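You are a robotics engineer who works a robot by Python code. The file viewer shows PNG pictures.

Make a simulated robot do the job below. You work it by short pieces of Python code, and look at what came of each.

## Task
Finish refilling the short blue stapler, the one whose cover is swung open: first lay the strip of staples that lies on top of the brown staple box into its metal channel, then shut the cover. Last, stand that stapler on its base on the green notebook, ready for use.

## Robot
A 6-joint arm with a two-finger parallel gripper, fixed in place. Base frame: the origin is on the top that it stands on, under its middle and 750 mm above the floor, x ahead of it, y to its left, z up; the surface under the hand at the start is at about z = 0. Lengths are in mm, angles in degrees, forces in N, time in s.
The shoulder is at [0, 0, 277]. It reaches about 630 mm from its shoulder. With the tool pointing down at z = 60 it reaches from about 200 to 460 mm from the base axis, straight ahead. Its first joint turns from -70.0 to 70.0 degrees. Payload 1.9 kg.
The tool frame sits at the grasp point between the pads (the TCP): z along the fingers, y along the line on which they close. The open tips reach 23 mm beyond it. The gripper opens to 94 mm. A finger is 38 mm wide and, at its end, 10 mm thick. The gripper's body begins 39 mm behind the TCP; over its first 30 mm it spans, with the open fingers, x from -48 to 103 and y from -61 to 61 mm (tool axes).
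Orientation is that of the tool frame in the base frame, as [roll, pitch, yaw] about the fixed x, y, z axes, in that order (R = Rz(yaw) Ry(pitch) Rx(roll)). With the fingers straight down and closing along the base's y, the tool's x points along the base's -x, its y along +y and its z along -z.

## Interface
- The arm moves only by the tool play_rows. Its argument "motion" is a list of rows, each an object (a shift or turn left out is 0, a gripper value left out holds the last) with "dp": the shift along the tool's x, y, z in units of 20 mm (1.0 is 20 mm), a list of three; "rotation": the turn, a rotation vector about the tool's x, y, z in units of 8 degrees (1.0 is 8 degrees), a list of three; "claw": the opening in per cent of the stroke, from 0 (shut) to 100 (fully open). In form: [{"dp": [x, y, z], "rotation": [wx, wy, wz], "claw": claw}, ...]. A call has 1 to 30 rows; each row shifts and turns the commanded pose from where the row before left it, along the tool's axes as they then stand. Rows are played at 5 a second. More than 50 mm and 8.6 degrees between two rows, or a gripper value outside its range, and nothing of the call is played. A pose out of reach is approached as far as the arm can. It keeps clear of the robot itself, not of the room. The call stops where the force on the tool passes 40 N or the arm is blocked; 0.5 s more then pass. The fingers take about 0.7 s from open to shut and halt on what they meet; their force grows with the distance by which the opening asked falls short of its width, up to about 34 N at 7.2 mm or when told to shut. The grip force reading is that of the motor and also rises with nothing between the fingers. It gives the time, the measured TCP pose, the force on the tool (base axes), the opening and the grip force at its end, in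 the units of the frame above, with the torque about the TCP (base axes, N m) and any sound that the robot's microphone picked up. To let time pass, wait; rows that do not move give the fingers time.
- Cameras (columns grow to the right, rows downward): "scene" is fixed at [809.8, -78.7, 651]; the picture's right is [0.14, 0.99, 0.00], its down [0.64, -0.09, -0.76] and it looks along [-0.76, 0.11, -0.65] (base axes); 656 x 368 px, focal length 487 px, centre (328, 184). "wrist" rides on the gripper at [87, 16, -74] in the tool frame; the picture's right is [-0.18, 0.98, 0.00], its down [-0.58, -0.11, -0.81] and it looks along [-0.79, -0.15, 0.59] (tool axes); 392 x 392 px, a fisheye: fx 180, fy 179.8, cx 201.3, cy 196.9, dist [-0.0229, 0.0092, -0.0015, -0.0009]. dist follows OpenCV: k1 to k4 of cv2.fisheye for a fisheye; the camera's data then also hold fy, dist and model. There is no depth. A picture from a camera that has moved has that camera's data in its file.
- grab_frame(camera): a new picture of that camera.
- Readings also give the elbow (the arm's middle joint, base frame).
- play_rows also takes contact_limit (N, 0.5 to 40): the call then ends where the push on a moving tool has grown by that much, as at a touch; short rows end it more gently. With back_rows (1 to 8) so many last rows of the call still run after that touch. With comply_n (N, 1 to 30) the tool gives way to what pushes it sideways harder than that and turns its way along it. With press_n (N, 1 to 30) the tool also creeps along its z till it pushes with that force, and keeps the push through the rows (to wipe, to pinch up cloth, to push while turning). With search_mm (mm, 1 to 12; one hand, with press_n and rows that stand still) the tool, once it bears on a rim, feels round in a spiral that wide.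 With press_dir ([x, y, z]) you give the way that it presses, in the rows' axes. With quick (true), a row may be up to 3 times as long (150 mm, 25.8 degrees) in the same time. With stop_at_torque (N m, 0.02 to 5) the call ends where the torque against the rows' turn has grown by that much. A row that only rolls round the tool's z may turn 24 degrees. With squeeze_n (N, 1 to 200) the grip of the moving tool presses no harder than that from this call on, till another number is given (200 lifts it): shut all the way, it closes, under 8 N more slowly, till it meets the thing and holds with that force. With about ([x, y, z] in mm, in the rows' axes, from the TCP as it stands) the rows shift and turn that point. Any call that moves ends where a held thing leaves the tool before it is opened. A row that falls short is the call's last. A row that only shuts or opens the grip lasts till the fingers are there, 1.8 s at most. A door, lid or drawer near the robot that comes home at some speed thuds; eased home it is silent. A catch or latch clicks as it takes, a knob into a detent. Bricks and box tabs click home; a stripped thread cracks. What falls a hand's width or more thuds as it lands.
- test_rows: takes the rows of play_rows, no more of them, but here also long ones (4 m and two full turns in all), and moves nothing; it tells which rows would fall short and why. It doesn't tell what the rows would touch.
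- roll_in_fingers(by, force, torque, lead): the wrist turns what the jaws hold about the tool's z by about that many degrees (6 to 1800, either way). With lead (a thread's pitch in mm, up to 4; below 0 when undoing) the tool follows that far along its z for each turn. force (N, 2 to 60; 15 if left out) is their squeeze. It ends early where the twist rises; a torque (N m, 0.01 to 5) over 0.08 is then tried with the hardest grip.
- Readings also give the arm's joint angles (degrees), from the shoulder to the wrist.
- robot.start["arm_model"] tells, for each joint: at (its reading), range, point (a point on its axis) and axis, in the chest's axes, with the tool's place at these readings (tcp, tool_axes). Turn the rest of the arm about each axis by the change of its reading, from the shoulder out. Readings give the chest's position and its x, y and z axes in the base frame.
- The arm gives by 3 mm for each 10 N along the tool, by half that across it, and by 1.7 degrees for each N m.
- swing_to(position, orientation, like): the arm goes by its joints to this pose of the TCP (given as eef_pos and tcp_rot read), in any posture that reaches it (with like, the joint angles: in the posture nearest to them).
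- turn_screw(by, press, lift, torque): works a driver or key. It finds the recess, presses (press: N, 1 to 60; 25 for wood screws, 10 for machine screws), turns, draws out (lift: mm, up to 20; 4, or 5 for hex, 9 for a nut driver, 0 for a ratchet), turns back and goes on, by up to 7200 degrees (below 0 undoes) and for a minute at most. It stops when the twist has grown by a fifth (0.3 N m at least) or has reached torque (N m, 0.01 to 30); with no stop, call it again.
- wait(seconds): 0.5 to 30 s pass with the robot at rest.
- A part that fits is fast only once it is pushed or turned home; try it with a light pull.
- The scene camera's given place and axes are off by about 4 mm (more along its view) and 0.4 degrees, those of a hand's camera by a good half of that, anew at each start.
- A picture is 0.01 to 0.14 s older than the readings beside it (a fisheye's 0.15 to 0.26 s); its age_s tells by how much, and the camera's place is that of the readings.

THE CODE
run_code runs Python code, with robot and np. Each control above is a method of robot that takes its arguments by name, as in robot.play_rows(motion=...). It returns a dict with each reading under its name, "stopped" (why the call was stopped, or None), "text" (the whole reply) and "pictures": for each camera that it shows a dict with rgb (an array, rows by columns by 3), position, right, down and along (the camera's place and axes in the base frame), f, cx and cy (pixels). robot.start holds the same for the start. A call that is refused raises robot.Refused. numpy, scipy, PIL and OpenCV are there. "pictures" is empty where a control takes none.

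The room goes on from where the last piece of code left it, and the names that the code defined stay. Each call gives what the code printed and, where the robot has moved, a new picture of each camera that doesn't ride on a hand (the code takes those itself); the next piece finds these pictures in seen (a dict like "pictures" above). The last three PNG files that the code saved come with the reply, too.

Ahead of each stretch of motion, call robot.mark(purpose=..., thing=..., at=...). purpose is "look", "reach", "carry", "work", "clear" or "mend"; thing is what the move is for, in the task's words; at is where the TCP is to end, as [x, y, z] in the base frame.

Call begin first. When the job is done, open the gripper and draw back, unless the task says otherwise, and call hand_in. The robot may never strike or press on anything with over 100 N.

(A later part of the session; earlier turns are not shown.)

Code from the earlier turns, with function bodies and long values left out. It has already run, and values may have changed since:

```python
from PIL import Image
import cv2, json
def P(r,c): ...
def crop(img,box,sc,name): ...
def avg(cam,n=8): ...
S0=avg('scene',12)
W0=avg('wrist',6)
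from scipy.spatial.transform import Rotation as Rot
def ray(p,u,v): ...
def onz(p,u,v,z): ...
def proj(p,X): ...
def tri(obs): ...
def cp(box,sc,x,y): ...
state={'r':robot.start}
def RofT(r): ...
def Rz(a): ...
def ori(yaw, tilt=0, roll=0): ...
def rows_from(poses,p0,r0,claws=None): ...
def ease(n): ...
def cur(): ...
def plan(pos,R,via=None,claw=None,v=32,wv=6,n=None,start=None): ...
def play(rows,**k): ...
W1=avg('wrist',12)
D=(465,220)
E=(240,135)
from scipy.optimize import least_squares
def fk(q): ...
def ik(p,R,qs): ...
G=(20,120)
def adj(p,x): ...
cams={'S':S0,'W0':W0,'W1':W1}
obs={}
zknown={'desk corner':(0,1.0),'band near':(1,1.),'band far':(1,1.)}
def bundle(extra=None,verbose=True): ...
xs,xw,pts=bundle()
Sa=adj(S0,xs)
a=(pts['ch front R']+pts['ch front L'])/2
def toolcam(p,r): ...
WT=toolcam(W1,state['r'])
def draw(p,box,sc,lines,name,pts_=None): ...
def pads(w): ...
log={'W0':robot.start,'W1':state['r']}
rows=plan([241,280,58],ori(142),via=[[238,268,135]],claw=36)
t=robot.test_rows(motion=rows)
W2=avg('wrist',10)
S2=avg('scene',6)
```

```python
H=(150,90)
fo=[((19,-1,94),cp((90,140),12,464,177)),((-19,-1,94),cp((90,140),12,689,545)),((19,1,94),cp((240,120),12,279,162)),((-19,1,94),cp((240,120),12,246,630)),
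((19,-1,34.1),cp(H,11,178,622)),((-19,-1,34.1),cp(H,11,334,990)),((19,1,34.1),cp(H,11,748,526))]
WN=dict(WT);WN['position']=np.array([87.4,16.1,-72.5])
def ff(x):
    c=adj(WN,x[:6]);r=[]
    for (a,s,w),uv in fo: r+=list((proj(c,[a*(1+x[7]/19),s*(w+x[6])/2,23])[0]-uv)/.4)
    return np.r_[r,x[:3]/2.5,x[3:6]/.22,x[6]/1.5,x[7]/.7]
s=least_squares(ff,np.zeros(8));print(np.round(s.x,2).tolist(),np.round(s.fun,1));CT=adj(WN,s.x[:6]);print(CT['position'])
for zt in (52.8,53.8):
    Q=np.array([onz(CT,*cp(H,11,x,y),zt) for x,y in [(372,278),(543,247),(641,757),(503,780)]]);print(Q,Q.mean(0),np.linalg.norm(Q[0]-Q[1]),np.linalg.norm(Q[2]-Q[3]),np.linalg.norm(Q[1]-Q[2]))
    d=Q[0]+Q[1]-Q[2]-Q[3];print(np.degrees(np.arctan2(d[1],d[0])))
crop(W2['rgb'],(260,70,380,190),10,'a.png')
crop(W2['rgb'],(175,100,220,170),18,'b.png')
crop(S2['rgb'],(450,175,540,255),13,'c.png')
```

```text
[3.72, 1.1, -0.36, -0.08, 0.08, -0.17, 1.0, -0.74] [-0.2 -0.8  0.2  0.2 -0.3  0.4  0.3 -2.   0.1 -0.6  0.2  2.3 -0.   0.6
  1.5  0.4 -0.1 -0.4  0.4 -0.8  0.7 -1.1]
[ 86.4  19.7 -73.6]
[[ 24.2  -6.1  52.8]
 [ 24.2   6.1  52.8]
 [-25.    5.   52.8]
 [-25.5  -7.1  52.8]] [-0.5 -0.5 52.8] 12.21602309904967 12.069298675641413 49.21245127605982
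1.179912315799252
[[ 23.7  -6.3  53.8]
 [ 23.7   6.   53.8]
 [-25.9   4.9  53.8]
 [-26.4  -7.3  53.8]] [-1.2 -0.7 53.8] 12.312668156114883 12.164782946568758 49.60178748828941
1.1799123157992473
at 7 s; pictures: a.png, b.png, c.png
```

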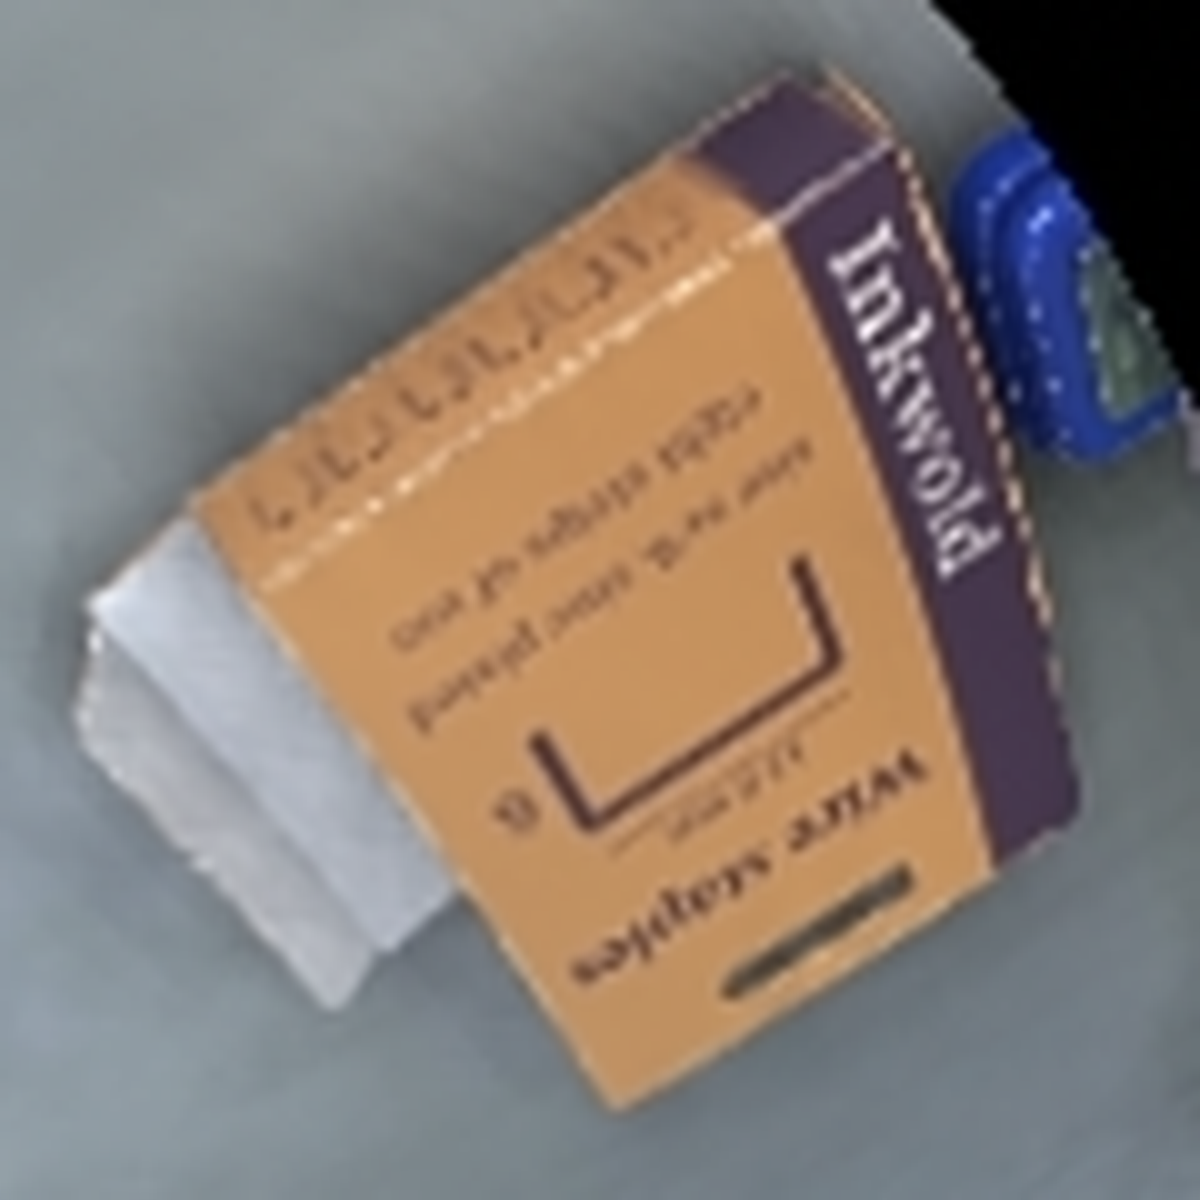

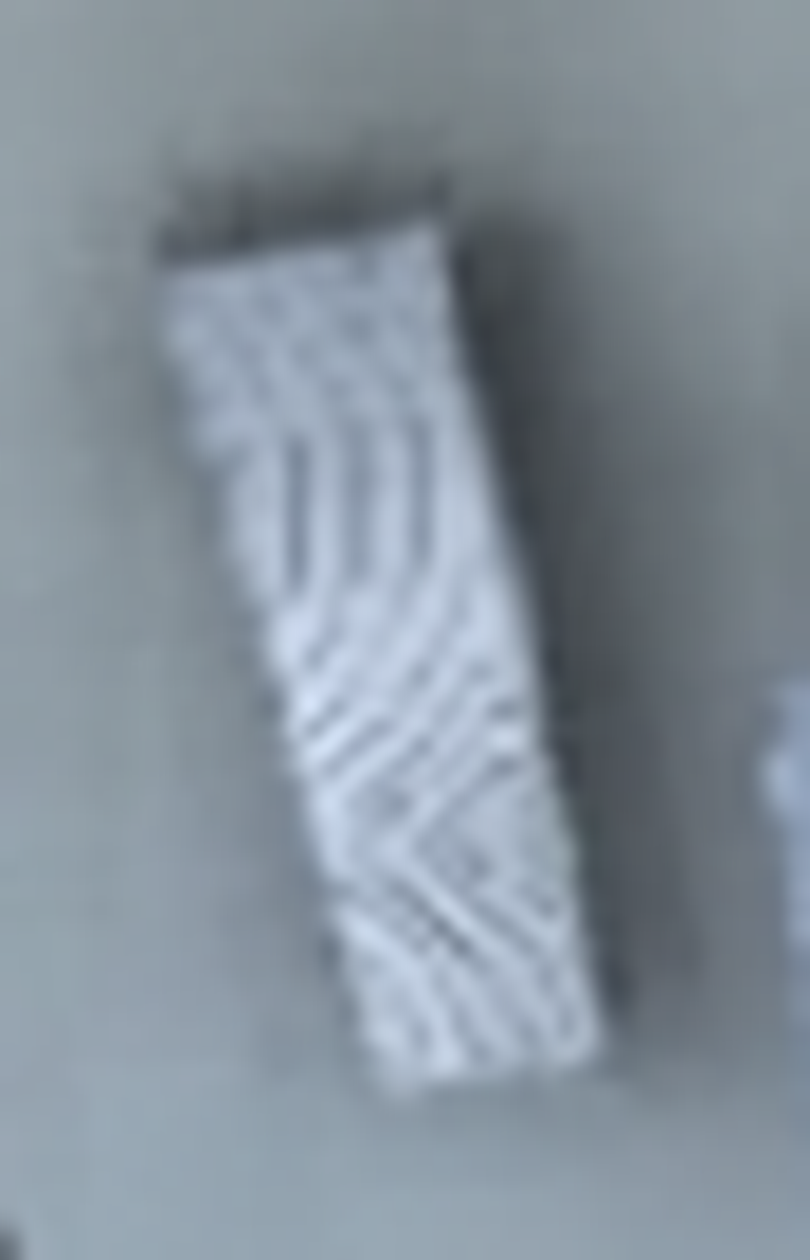

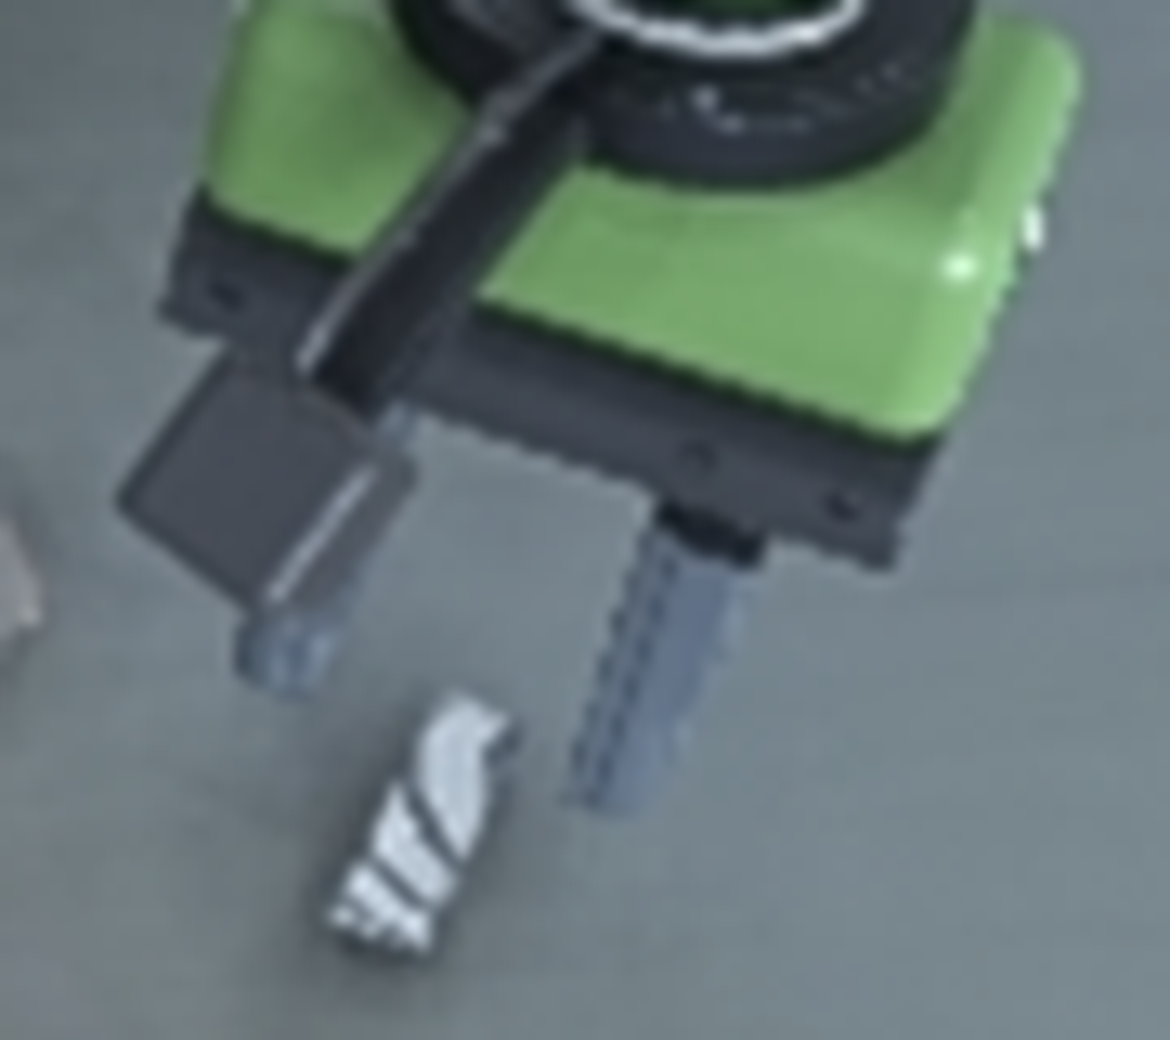

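```python
def rel(dp,rv=(0,0,0),claw=None,n=None,v=10):
    p0,r0=cur();return plan(p0+r0.apply(dp),r0*Rot.from_rotvec(np.radians(rv)),claw=claw,n=n,v=v)
def rep(W,r): print('fk',fk(r['joint angles'])[0],'eef',r['eef_pos'],'cam->tcp',np.array(W['position'])-RofT(r).apply(WN['position']))
rep(W0,log['W0']);rep(W1,log['W1']);rep(W2,log['W2'])
rows=rel([-0.8,-0.6,31.0],(0,0,1.2),claw=25,n=6)
robot.mark(purpose='reach',thing='strip of staples',at=[240.5,281.5,27])
play(rows)
W3=avg('wrist',10);log['W3']=state['r'];rep(W3,log['W3'])
crop(W3['rgb'],(150,105,250,205),12,'b.png')
```

```text
fk [ 255.2 -112.   265.7] eef [254.6, -112.2, 266.5] cam->tcp [ 254.5 -111.9  265.3]
fk [204.1 158.8 138.2] eef [204.1, 158.8, 137.6] cam->tcp [204.4 157.7 138.2]
fk [243.  280.3  59.3] eef [241.5, 281.0, 59.8] cam->tcp [240.9 280.1  58.9]
clock: 8.9
eef_pos: [242.2, 281.8, 27.5]
tcp_rot: [-180.0, 0.1, -39.4]
force: [0.4, 0.6, -0.4]
torque: [0.0, 0.04, 0.03]
gripper_width: 23.8
grip_force: 0.0
joint angles: [-49.4, 67.1, 0.0, 81.6, -9.2, 36.3, -100.5]
elbow: [162.7, 188.8, 355.9]
joints allow a turn about the tool's z of: [270.0, -70.0]
chest position: [-0.5, -0.1, 277.0]
chest axes: [[1.0, 0.0, 0.0], [0.0, 1.0, 0.0], [0.0, 0.0, 1.0]]
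fk [242.5 283.1  27.6] eef [242.2, 281.8, 27.5] cam->tcp [240.8 283.7  28.9]
at 9 s; pictures: scene, b.png
```

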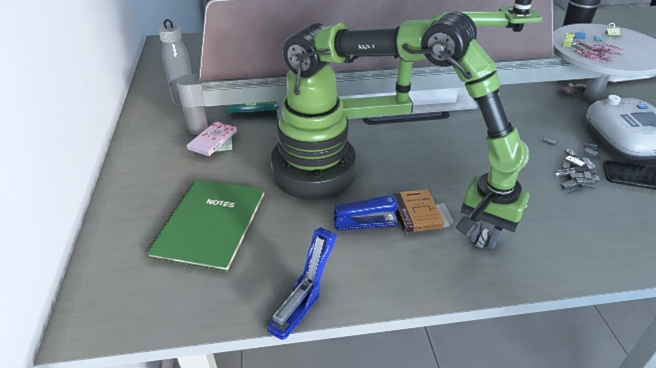

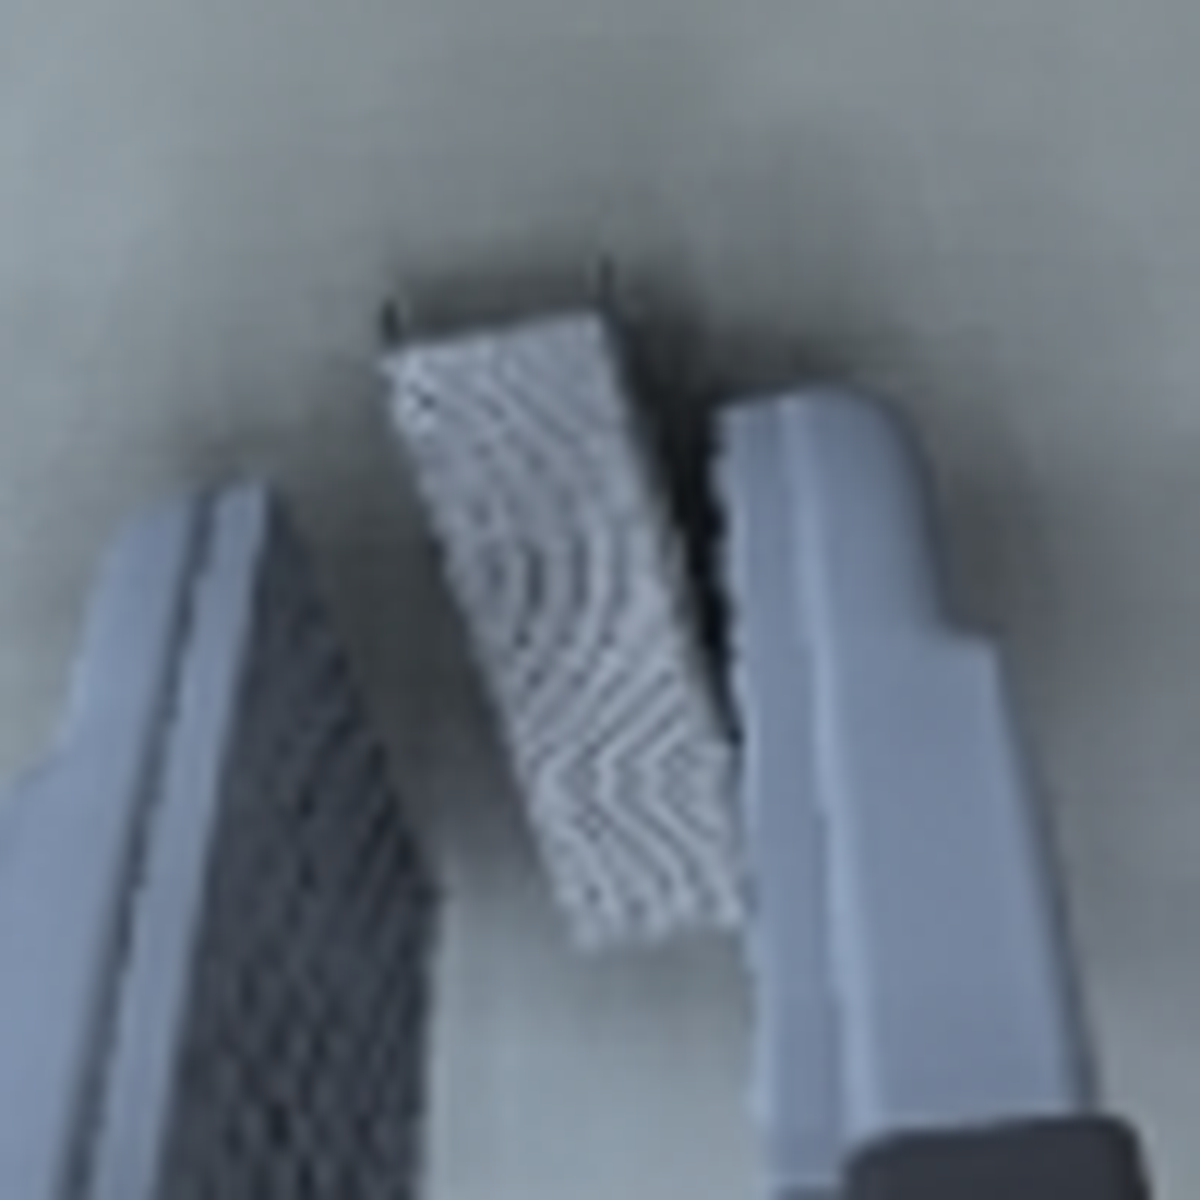

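```python
I=(150,105)
c3=[(385,355),(603,313),(None),(578,950)]
for zt in (20,21,22,23,24):
    Q=np.array([onz(CT,*cp(I,12,x,y),zt) for x,y in [(385,355),(603,313),(578,950)]])
    Q2=np.array([onz(CT,*cp(H,11,x,y),zt+31.2) for x,y in [(372,278),(543,247),(503,780)]])
    print(zt,Q[:,:2].tolist().__repr__()[:0],Q[:,:2].ravel(),'w',round(np.linalg.norm(Q[0]-Q[1]),2),'L',round(np.linalg.norm(Q[0]-Q[2]),2),'| prev',Q2[:,:2].ravel(),round(np.linalg.norm(Q2[0]-Q2[2]),2))
draw(dict(CT,rgb=W3['rgb']),(150,105,250,205),12,pads(24.8)+[([[25,-6.3,22],[25,6.3,22],[-25,6.3,22],[-25,-6.3,22],[25,-6.3,22],[25,-6.3,28],[25,6.3,28],[25,6.3,22]],(0,255,0))],'a.png')
```

```text
20  [ 27.1  -3.8  27.5   7.7 -21.5  -3.4] w 11.49 L 48.63 | prev [ 24.9  -5.8  25.    6.3 -24.1  -6.7] 49.0
21  [ 26.5  -4.1  26.8   7.5 -22.7  -3.7] w 11.61 L 49.15 | prev [ 24.4  -6.   24.5   6.2 -24.9  -6.9] 49.39
22  [ 25.8  -4.3  26.2   7.4 -23.8  -3.9] w 11.73 L 49.67 | prev [ 24.   -6.2  24.    6.  -25.8  -7.2] 49.79
23  [ 25.2  -4.6  25.6   7.3 -25.   -4.2] w 11.85 L 50.19 | prev [ 23.5  -6.4  23.5   5.9 -26.7  -7.4] 50.18
24  [ 24.6  -4.8  25.    7.2 -26.1  -4.4] w 11.98 L 50.71 | prev [ 23.   -6.6  23.    5.8 -27.6  -7.6] 50.57
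at 9 s; pictures: a.png
```

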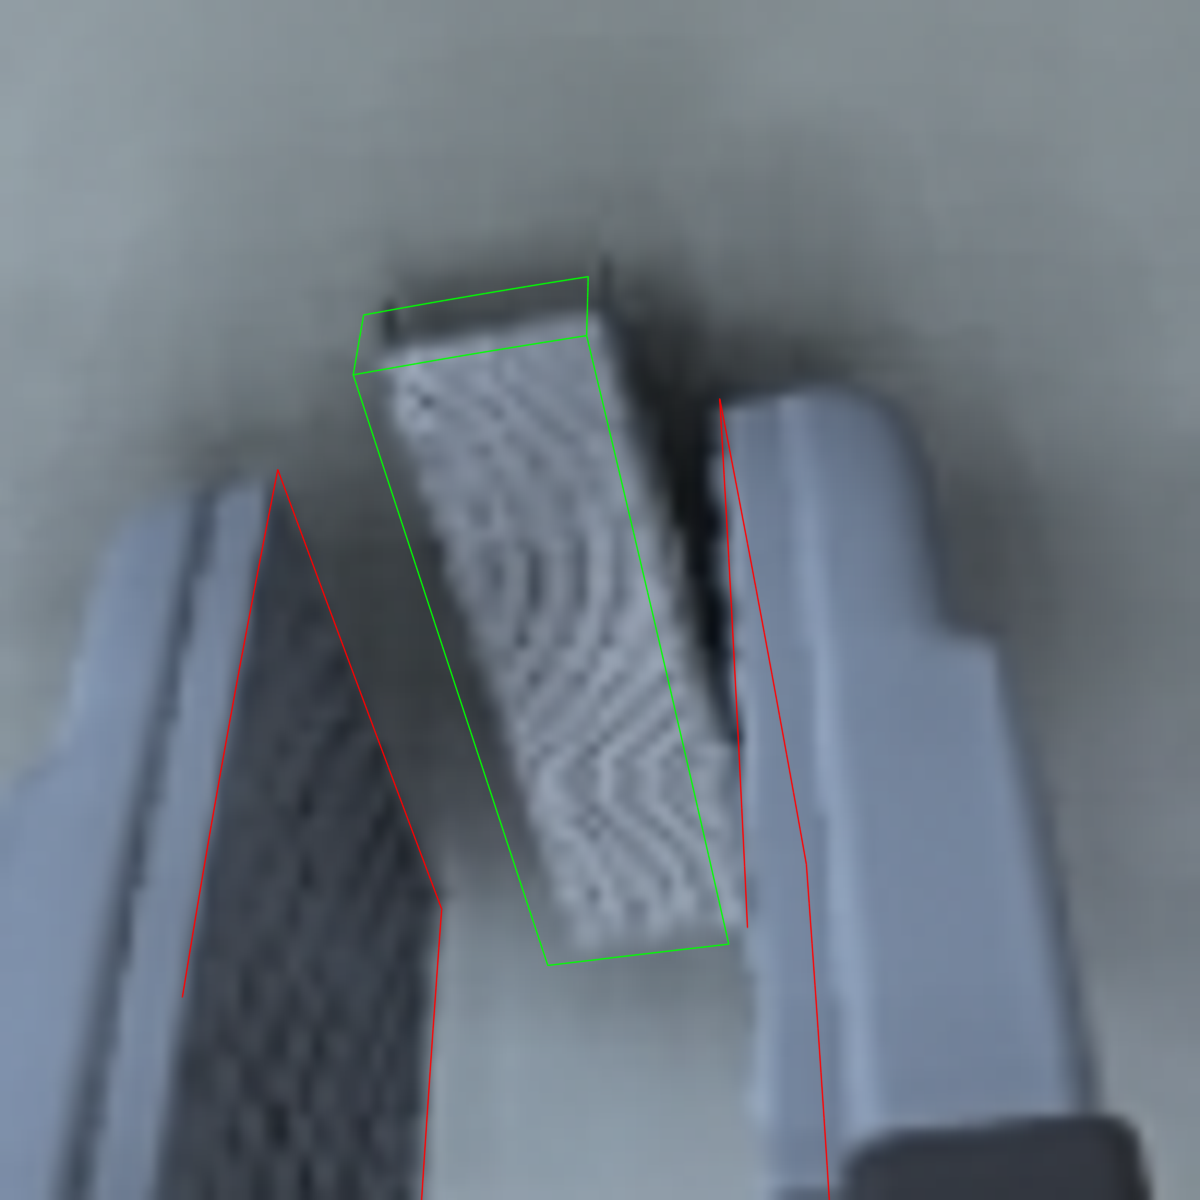

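```python
robot.mark(purpose='reach',thing='strip of staples',at=[241.5,281,25.3])
play([{'dp':[0.4/20,0.7/20,1.5/20],'claw':22},{'dp':[0.3/20,0.7/20,1.2/20],'claw':20},{'dp':[0,0,0]},{'claw':0},{'dp':[0,0,0]},{'dp':[0,0,0]}],squeeze_n=6)
W4=avg('wrist',10);log['W4']=state['r'];rep(W4,log['W4'])
crop(W4['rgb'],(150,105,250,205),12,'b.png')
```

```text
clock: 10.7
eef_pos: [241.3, 280.0, 25.5]
tcp_rot: [-180.0, 0.1, -39.4]
force: [0.7, 0.6, -0.1]
mean force: [-0.15, -0.13, 0.09]
torque: [0.0, 0.0, -0.01]
gripper_width: 12.6
grip_force: 6.5
joint angles: [-49.3, 67.3, 0.0, 82.1, -9.1, 35.5, -100.4]
elbow: [163.4, 186.4, 352.8]
joints allow a turn about the tool's z of: [270.0, -70.0]
chest position: [-0.5, -0.1, 277.0]
chest axes: [[1.0, 0.0, 0.0], [0.0, 1.0, 0.0], [0.0, 0.0, 1.0]]
fk [241.9 281.3  25.2] eef [241.3, 280.0, 25.5] cam->tcp [239.8 281.5  26.2]
at 11 s; pictures: scene, b.png
```

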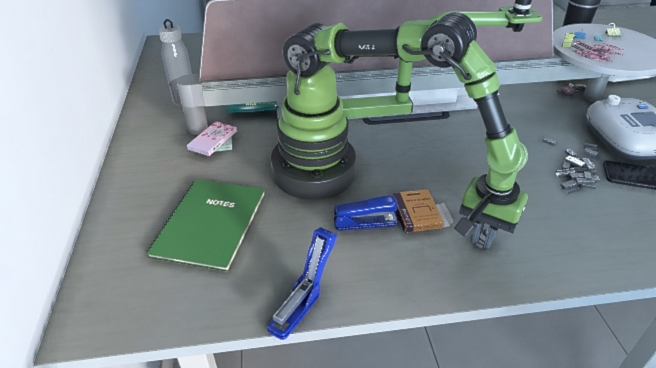

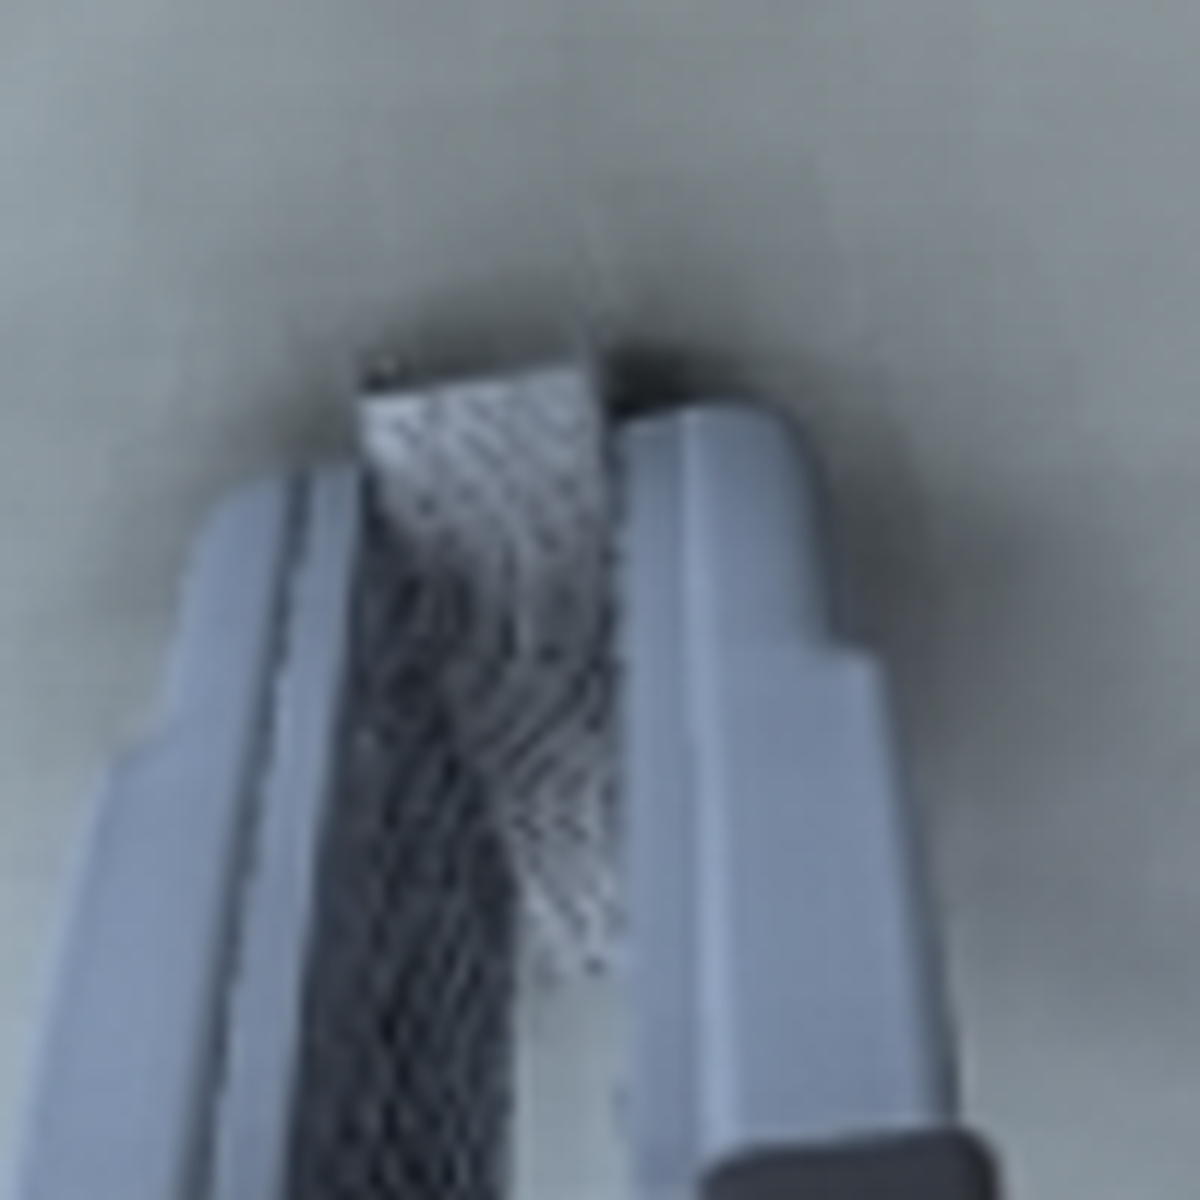

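```python
p0,r0=cur()
rows=plan([375,-51,95],ori(139.5),via=[p0+[0,0,130],[370,150,140]],v=24)
t=robot.test_rows(motion=rows);print(len(rows),t['text'],max(np.linalg.norm(r['dp'])*20 for r in rows),np.array(rows[0]['dp'])*20)
assert 'every row' in t['text']
robot.mark(purpose='carry',thing='strip of staples',at=[375,-51,95])
play(rows)
W5=avg('wrist',10);S5=avg('scene',6);log['W5']=state['r'];rep(W5,log['W5'])
crop(W5['rgb'],(0,0,392,392),3,'a.png')
crop(W5['rgb'],(165,70,285,200),10,'b.png')
```

```text
18 every row is in reach 32.13131831319882 [  0.4   0.  -10.3]
clock: 14.8
eef_pos: [376.3, -51.5, 93.6]
tcp_rot: [-179.8, 0.1, -40.3]
force: [-0.1, -0.3, -0.7]
torque: [0.03, 0.01, 0.02]
gripper_width: 12.6
grip_force: 6.2
joint angles: [7.7, 56.8, 0.0, 82.2, -12.3, 47.7, -160.0]
elbow: [226.3, -30.9, 399.0]
joints allow a turn about the tool's z of: [330.0, -10.0]
chest position: [-0.5, -0.1, 277.0]
chest axes: [[1.0, 0.0, 0.0], [0.0, 1.0, 0.0], [0.0, 0.0, 1.0]]
fk [376.8 -50.6  94. ] eef [376.3, -51.5, 93.6] cam->tcp [373.5 -51.   94.7]
at 15 s; pictures: scene, a.png, b.png
```

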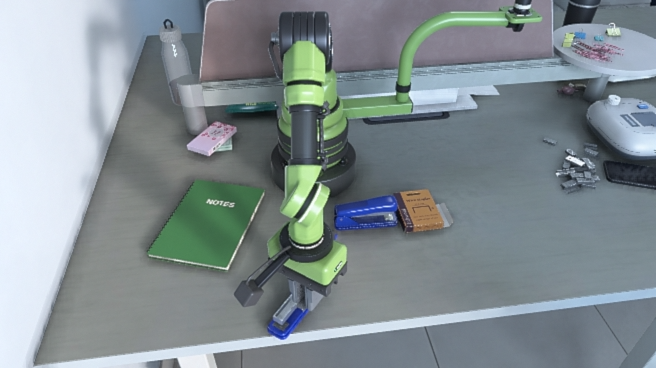

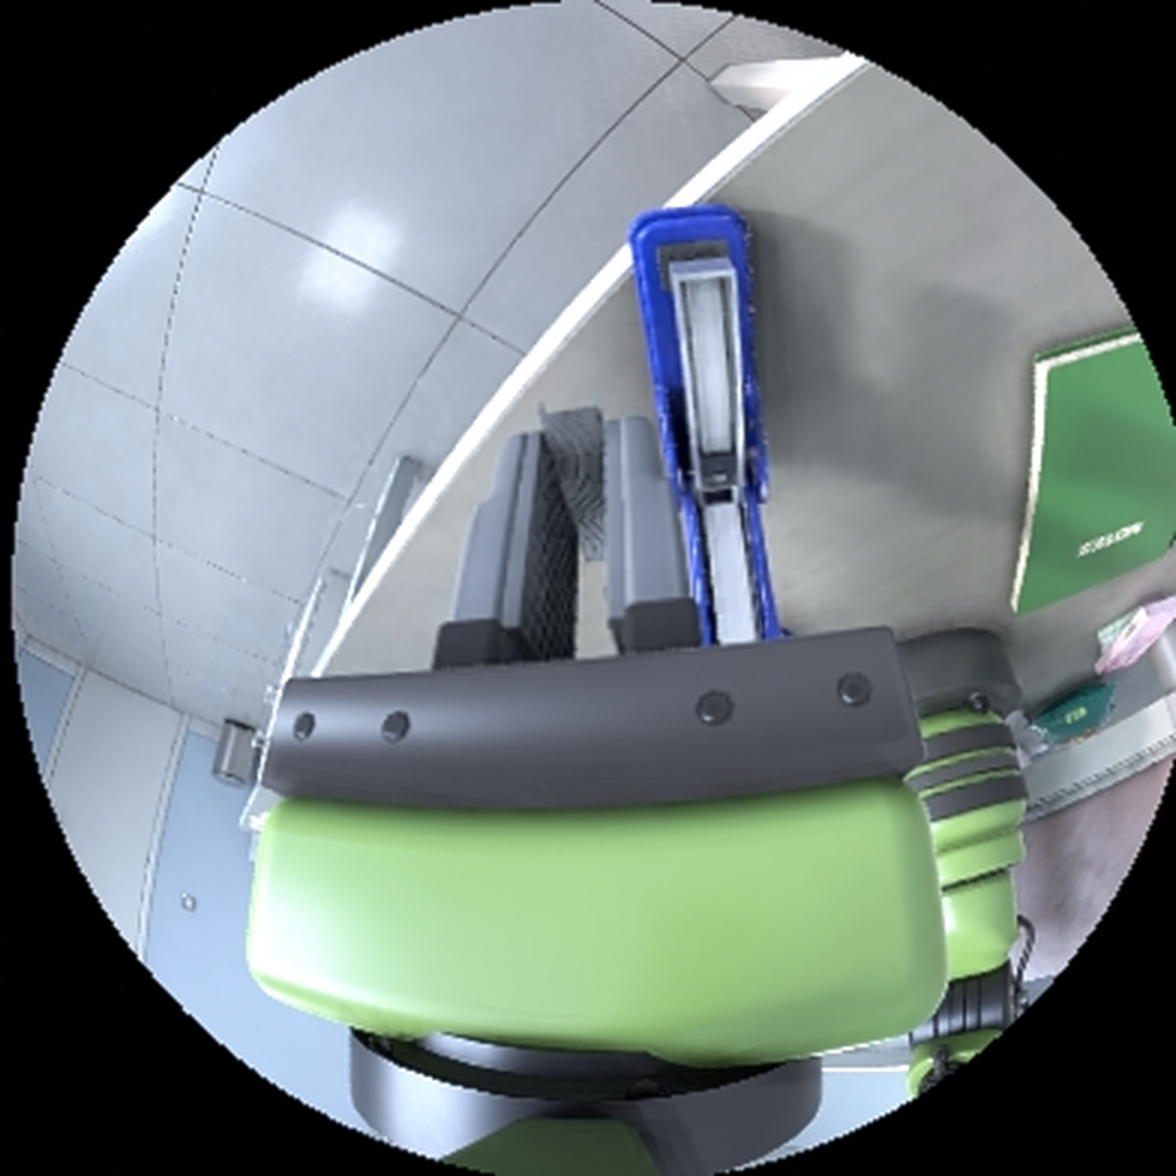

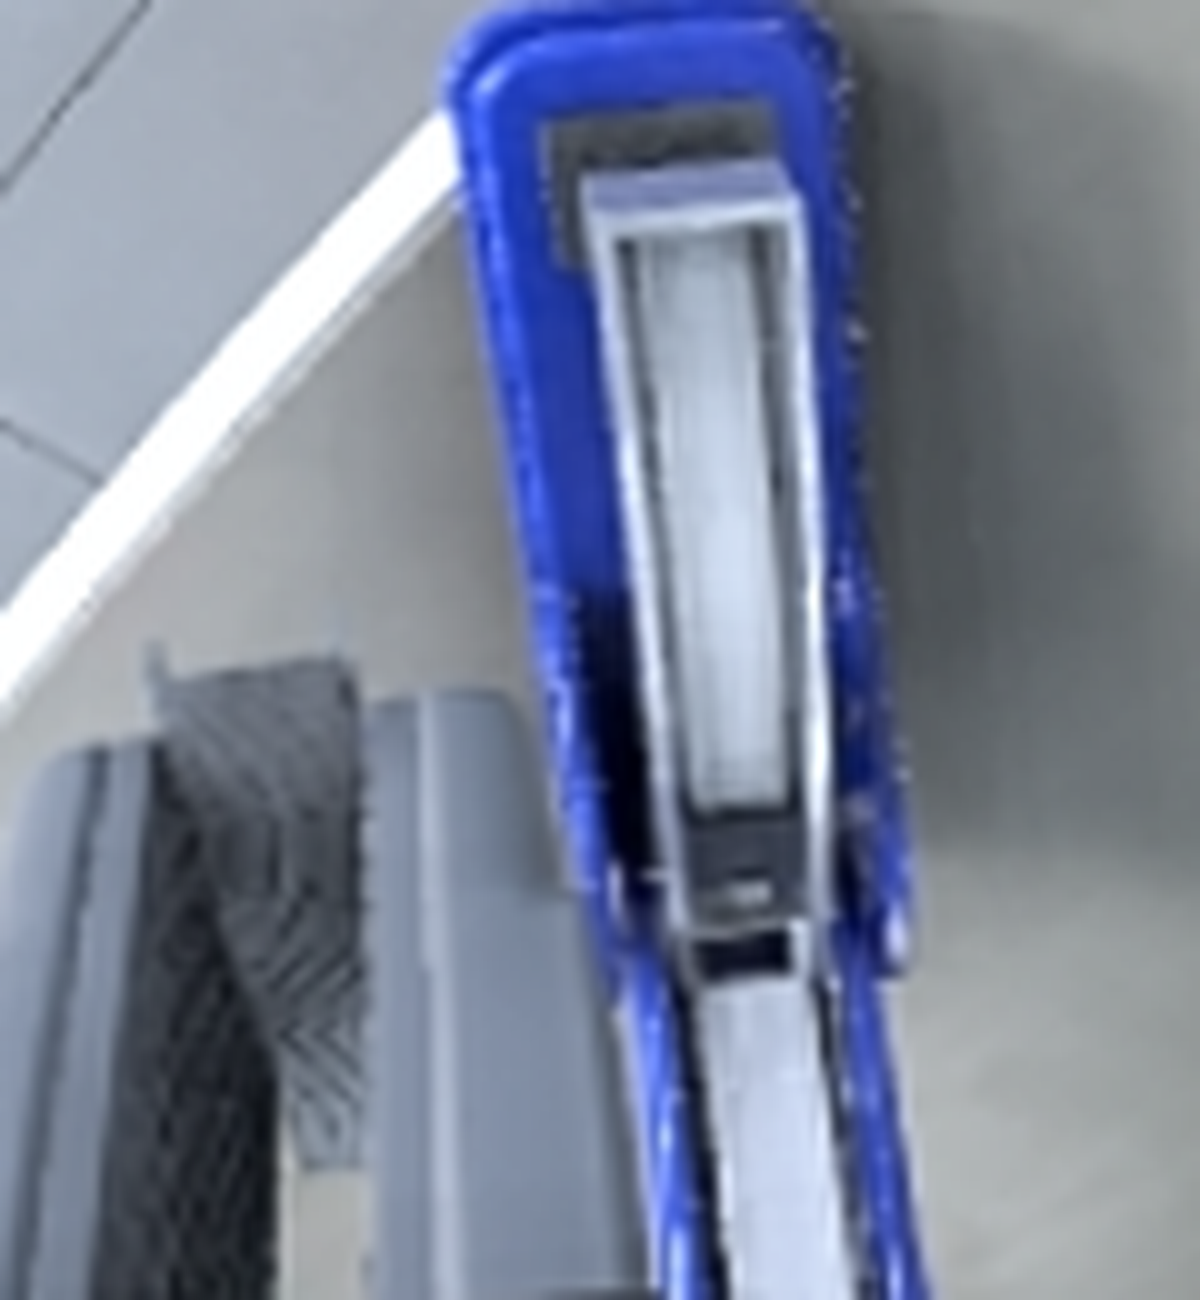

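```python
crop(W5['rgb'],(215,78,255,118),28,'a.png')
crop(W5['rgb'],(220,135,262,177),28,'b.png')
crop(S0['rgb'],(265,272,325,342),18,'c.png')
```

```text
at 15 s; pictures: a.png, b.png, c.png
```

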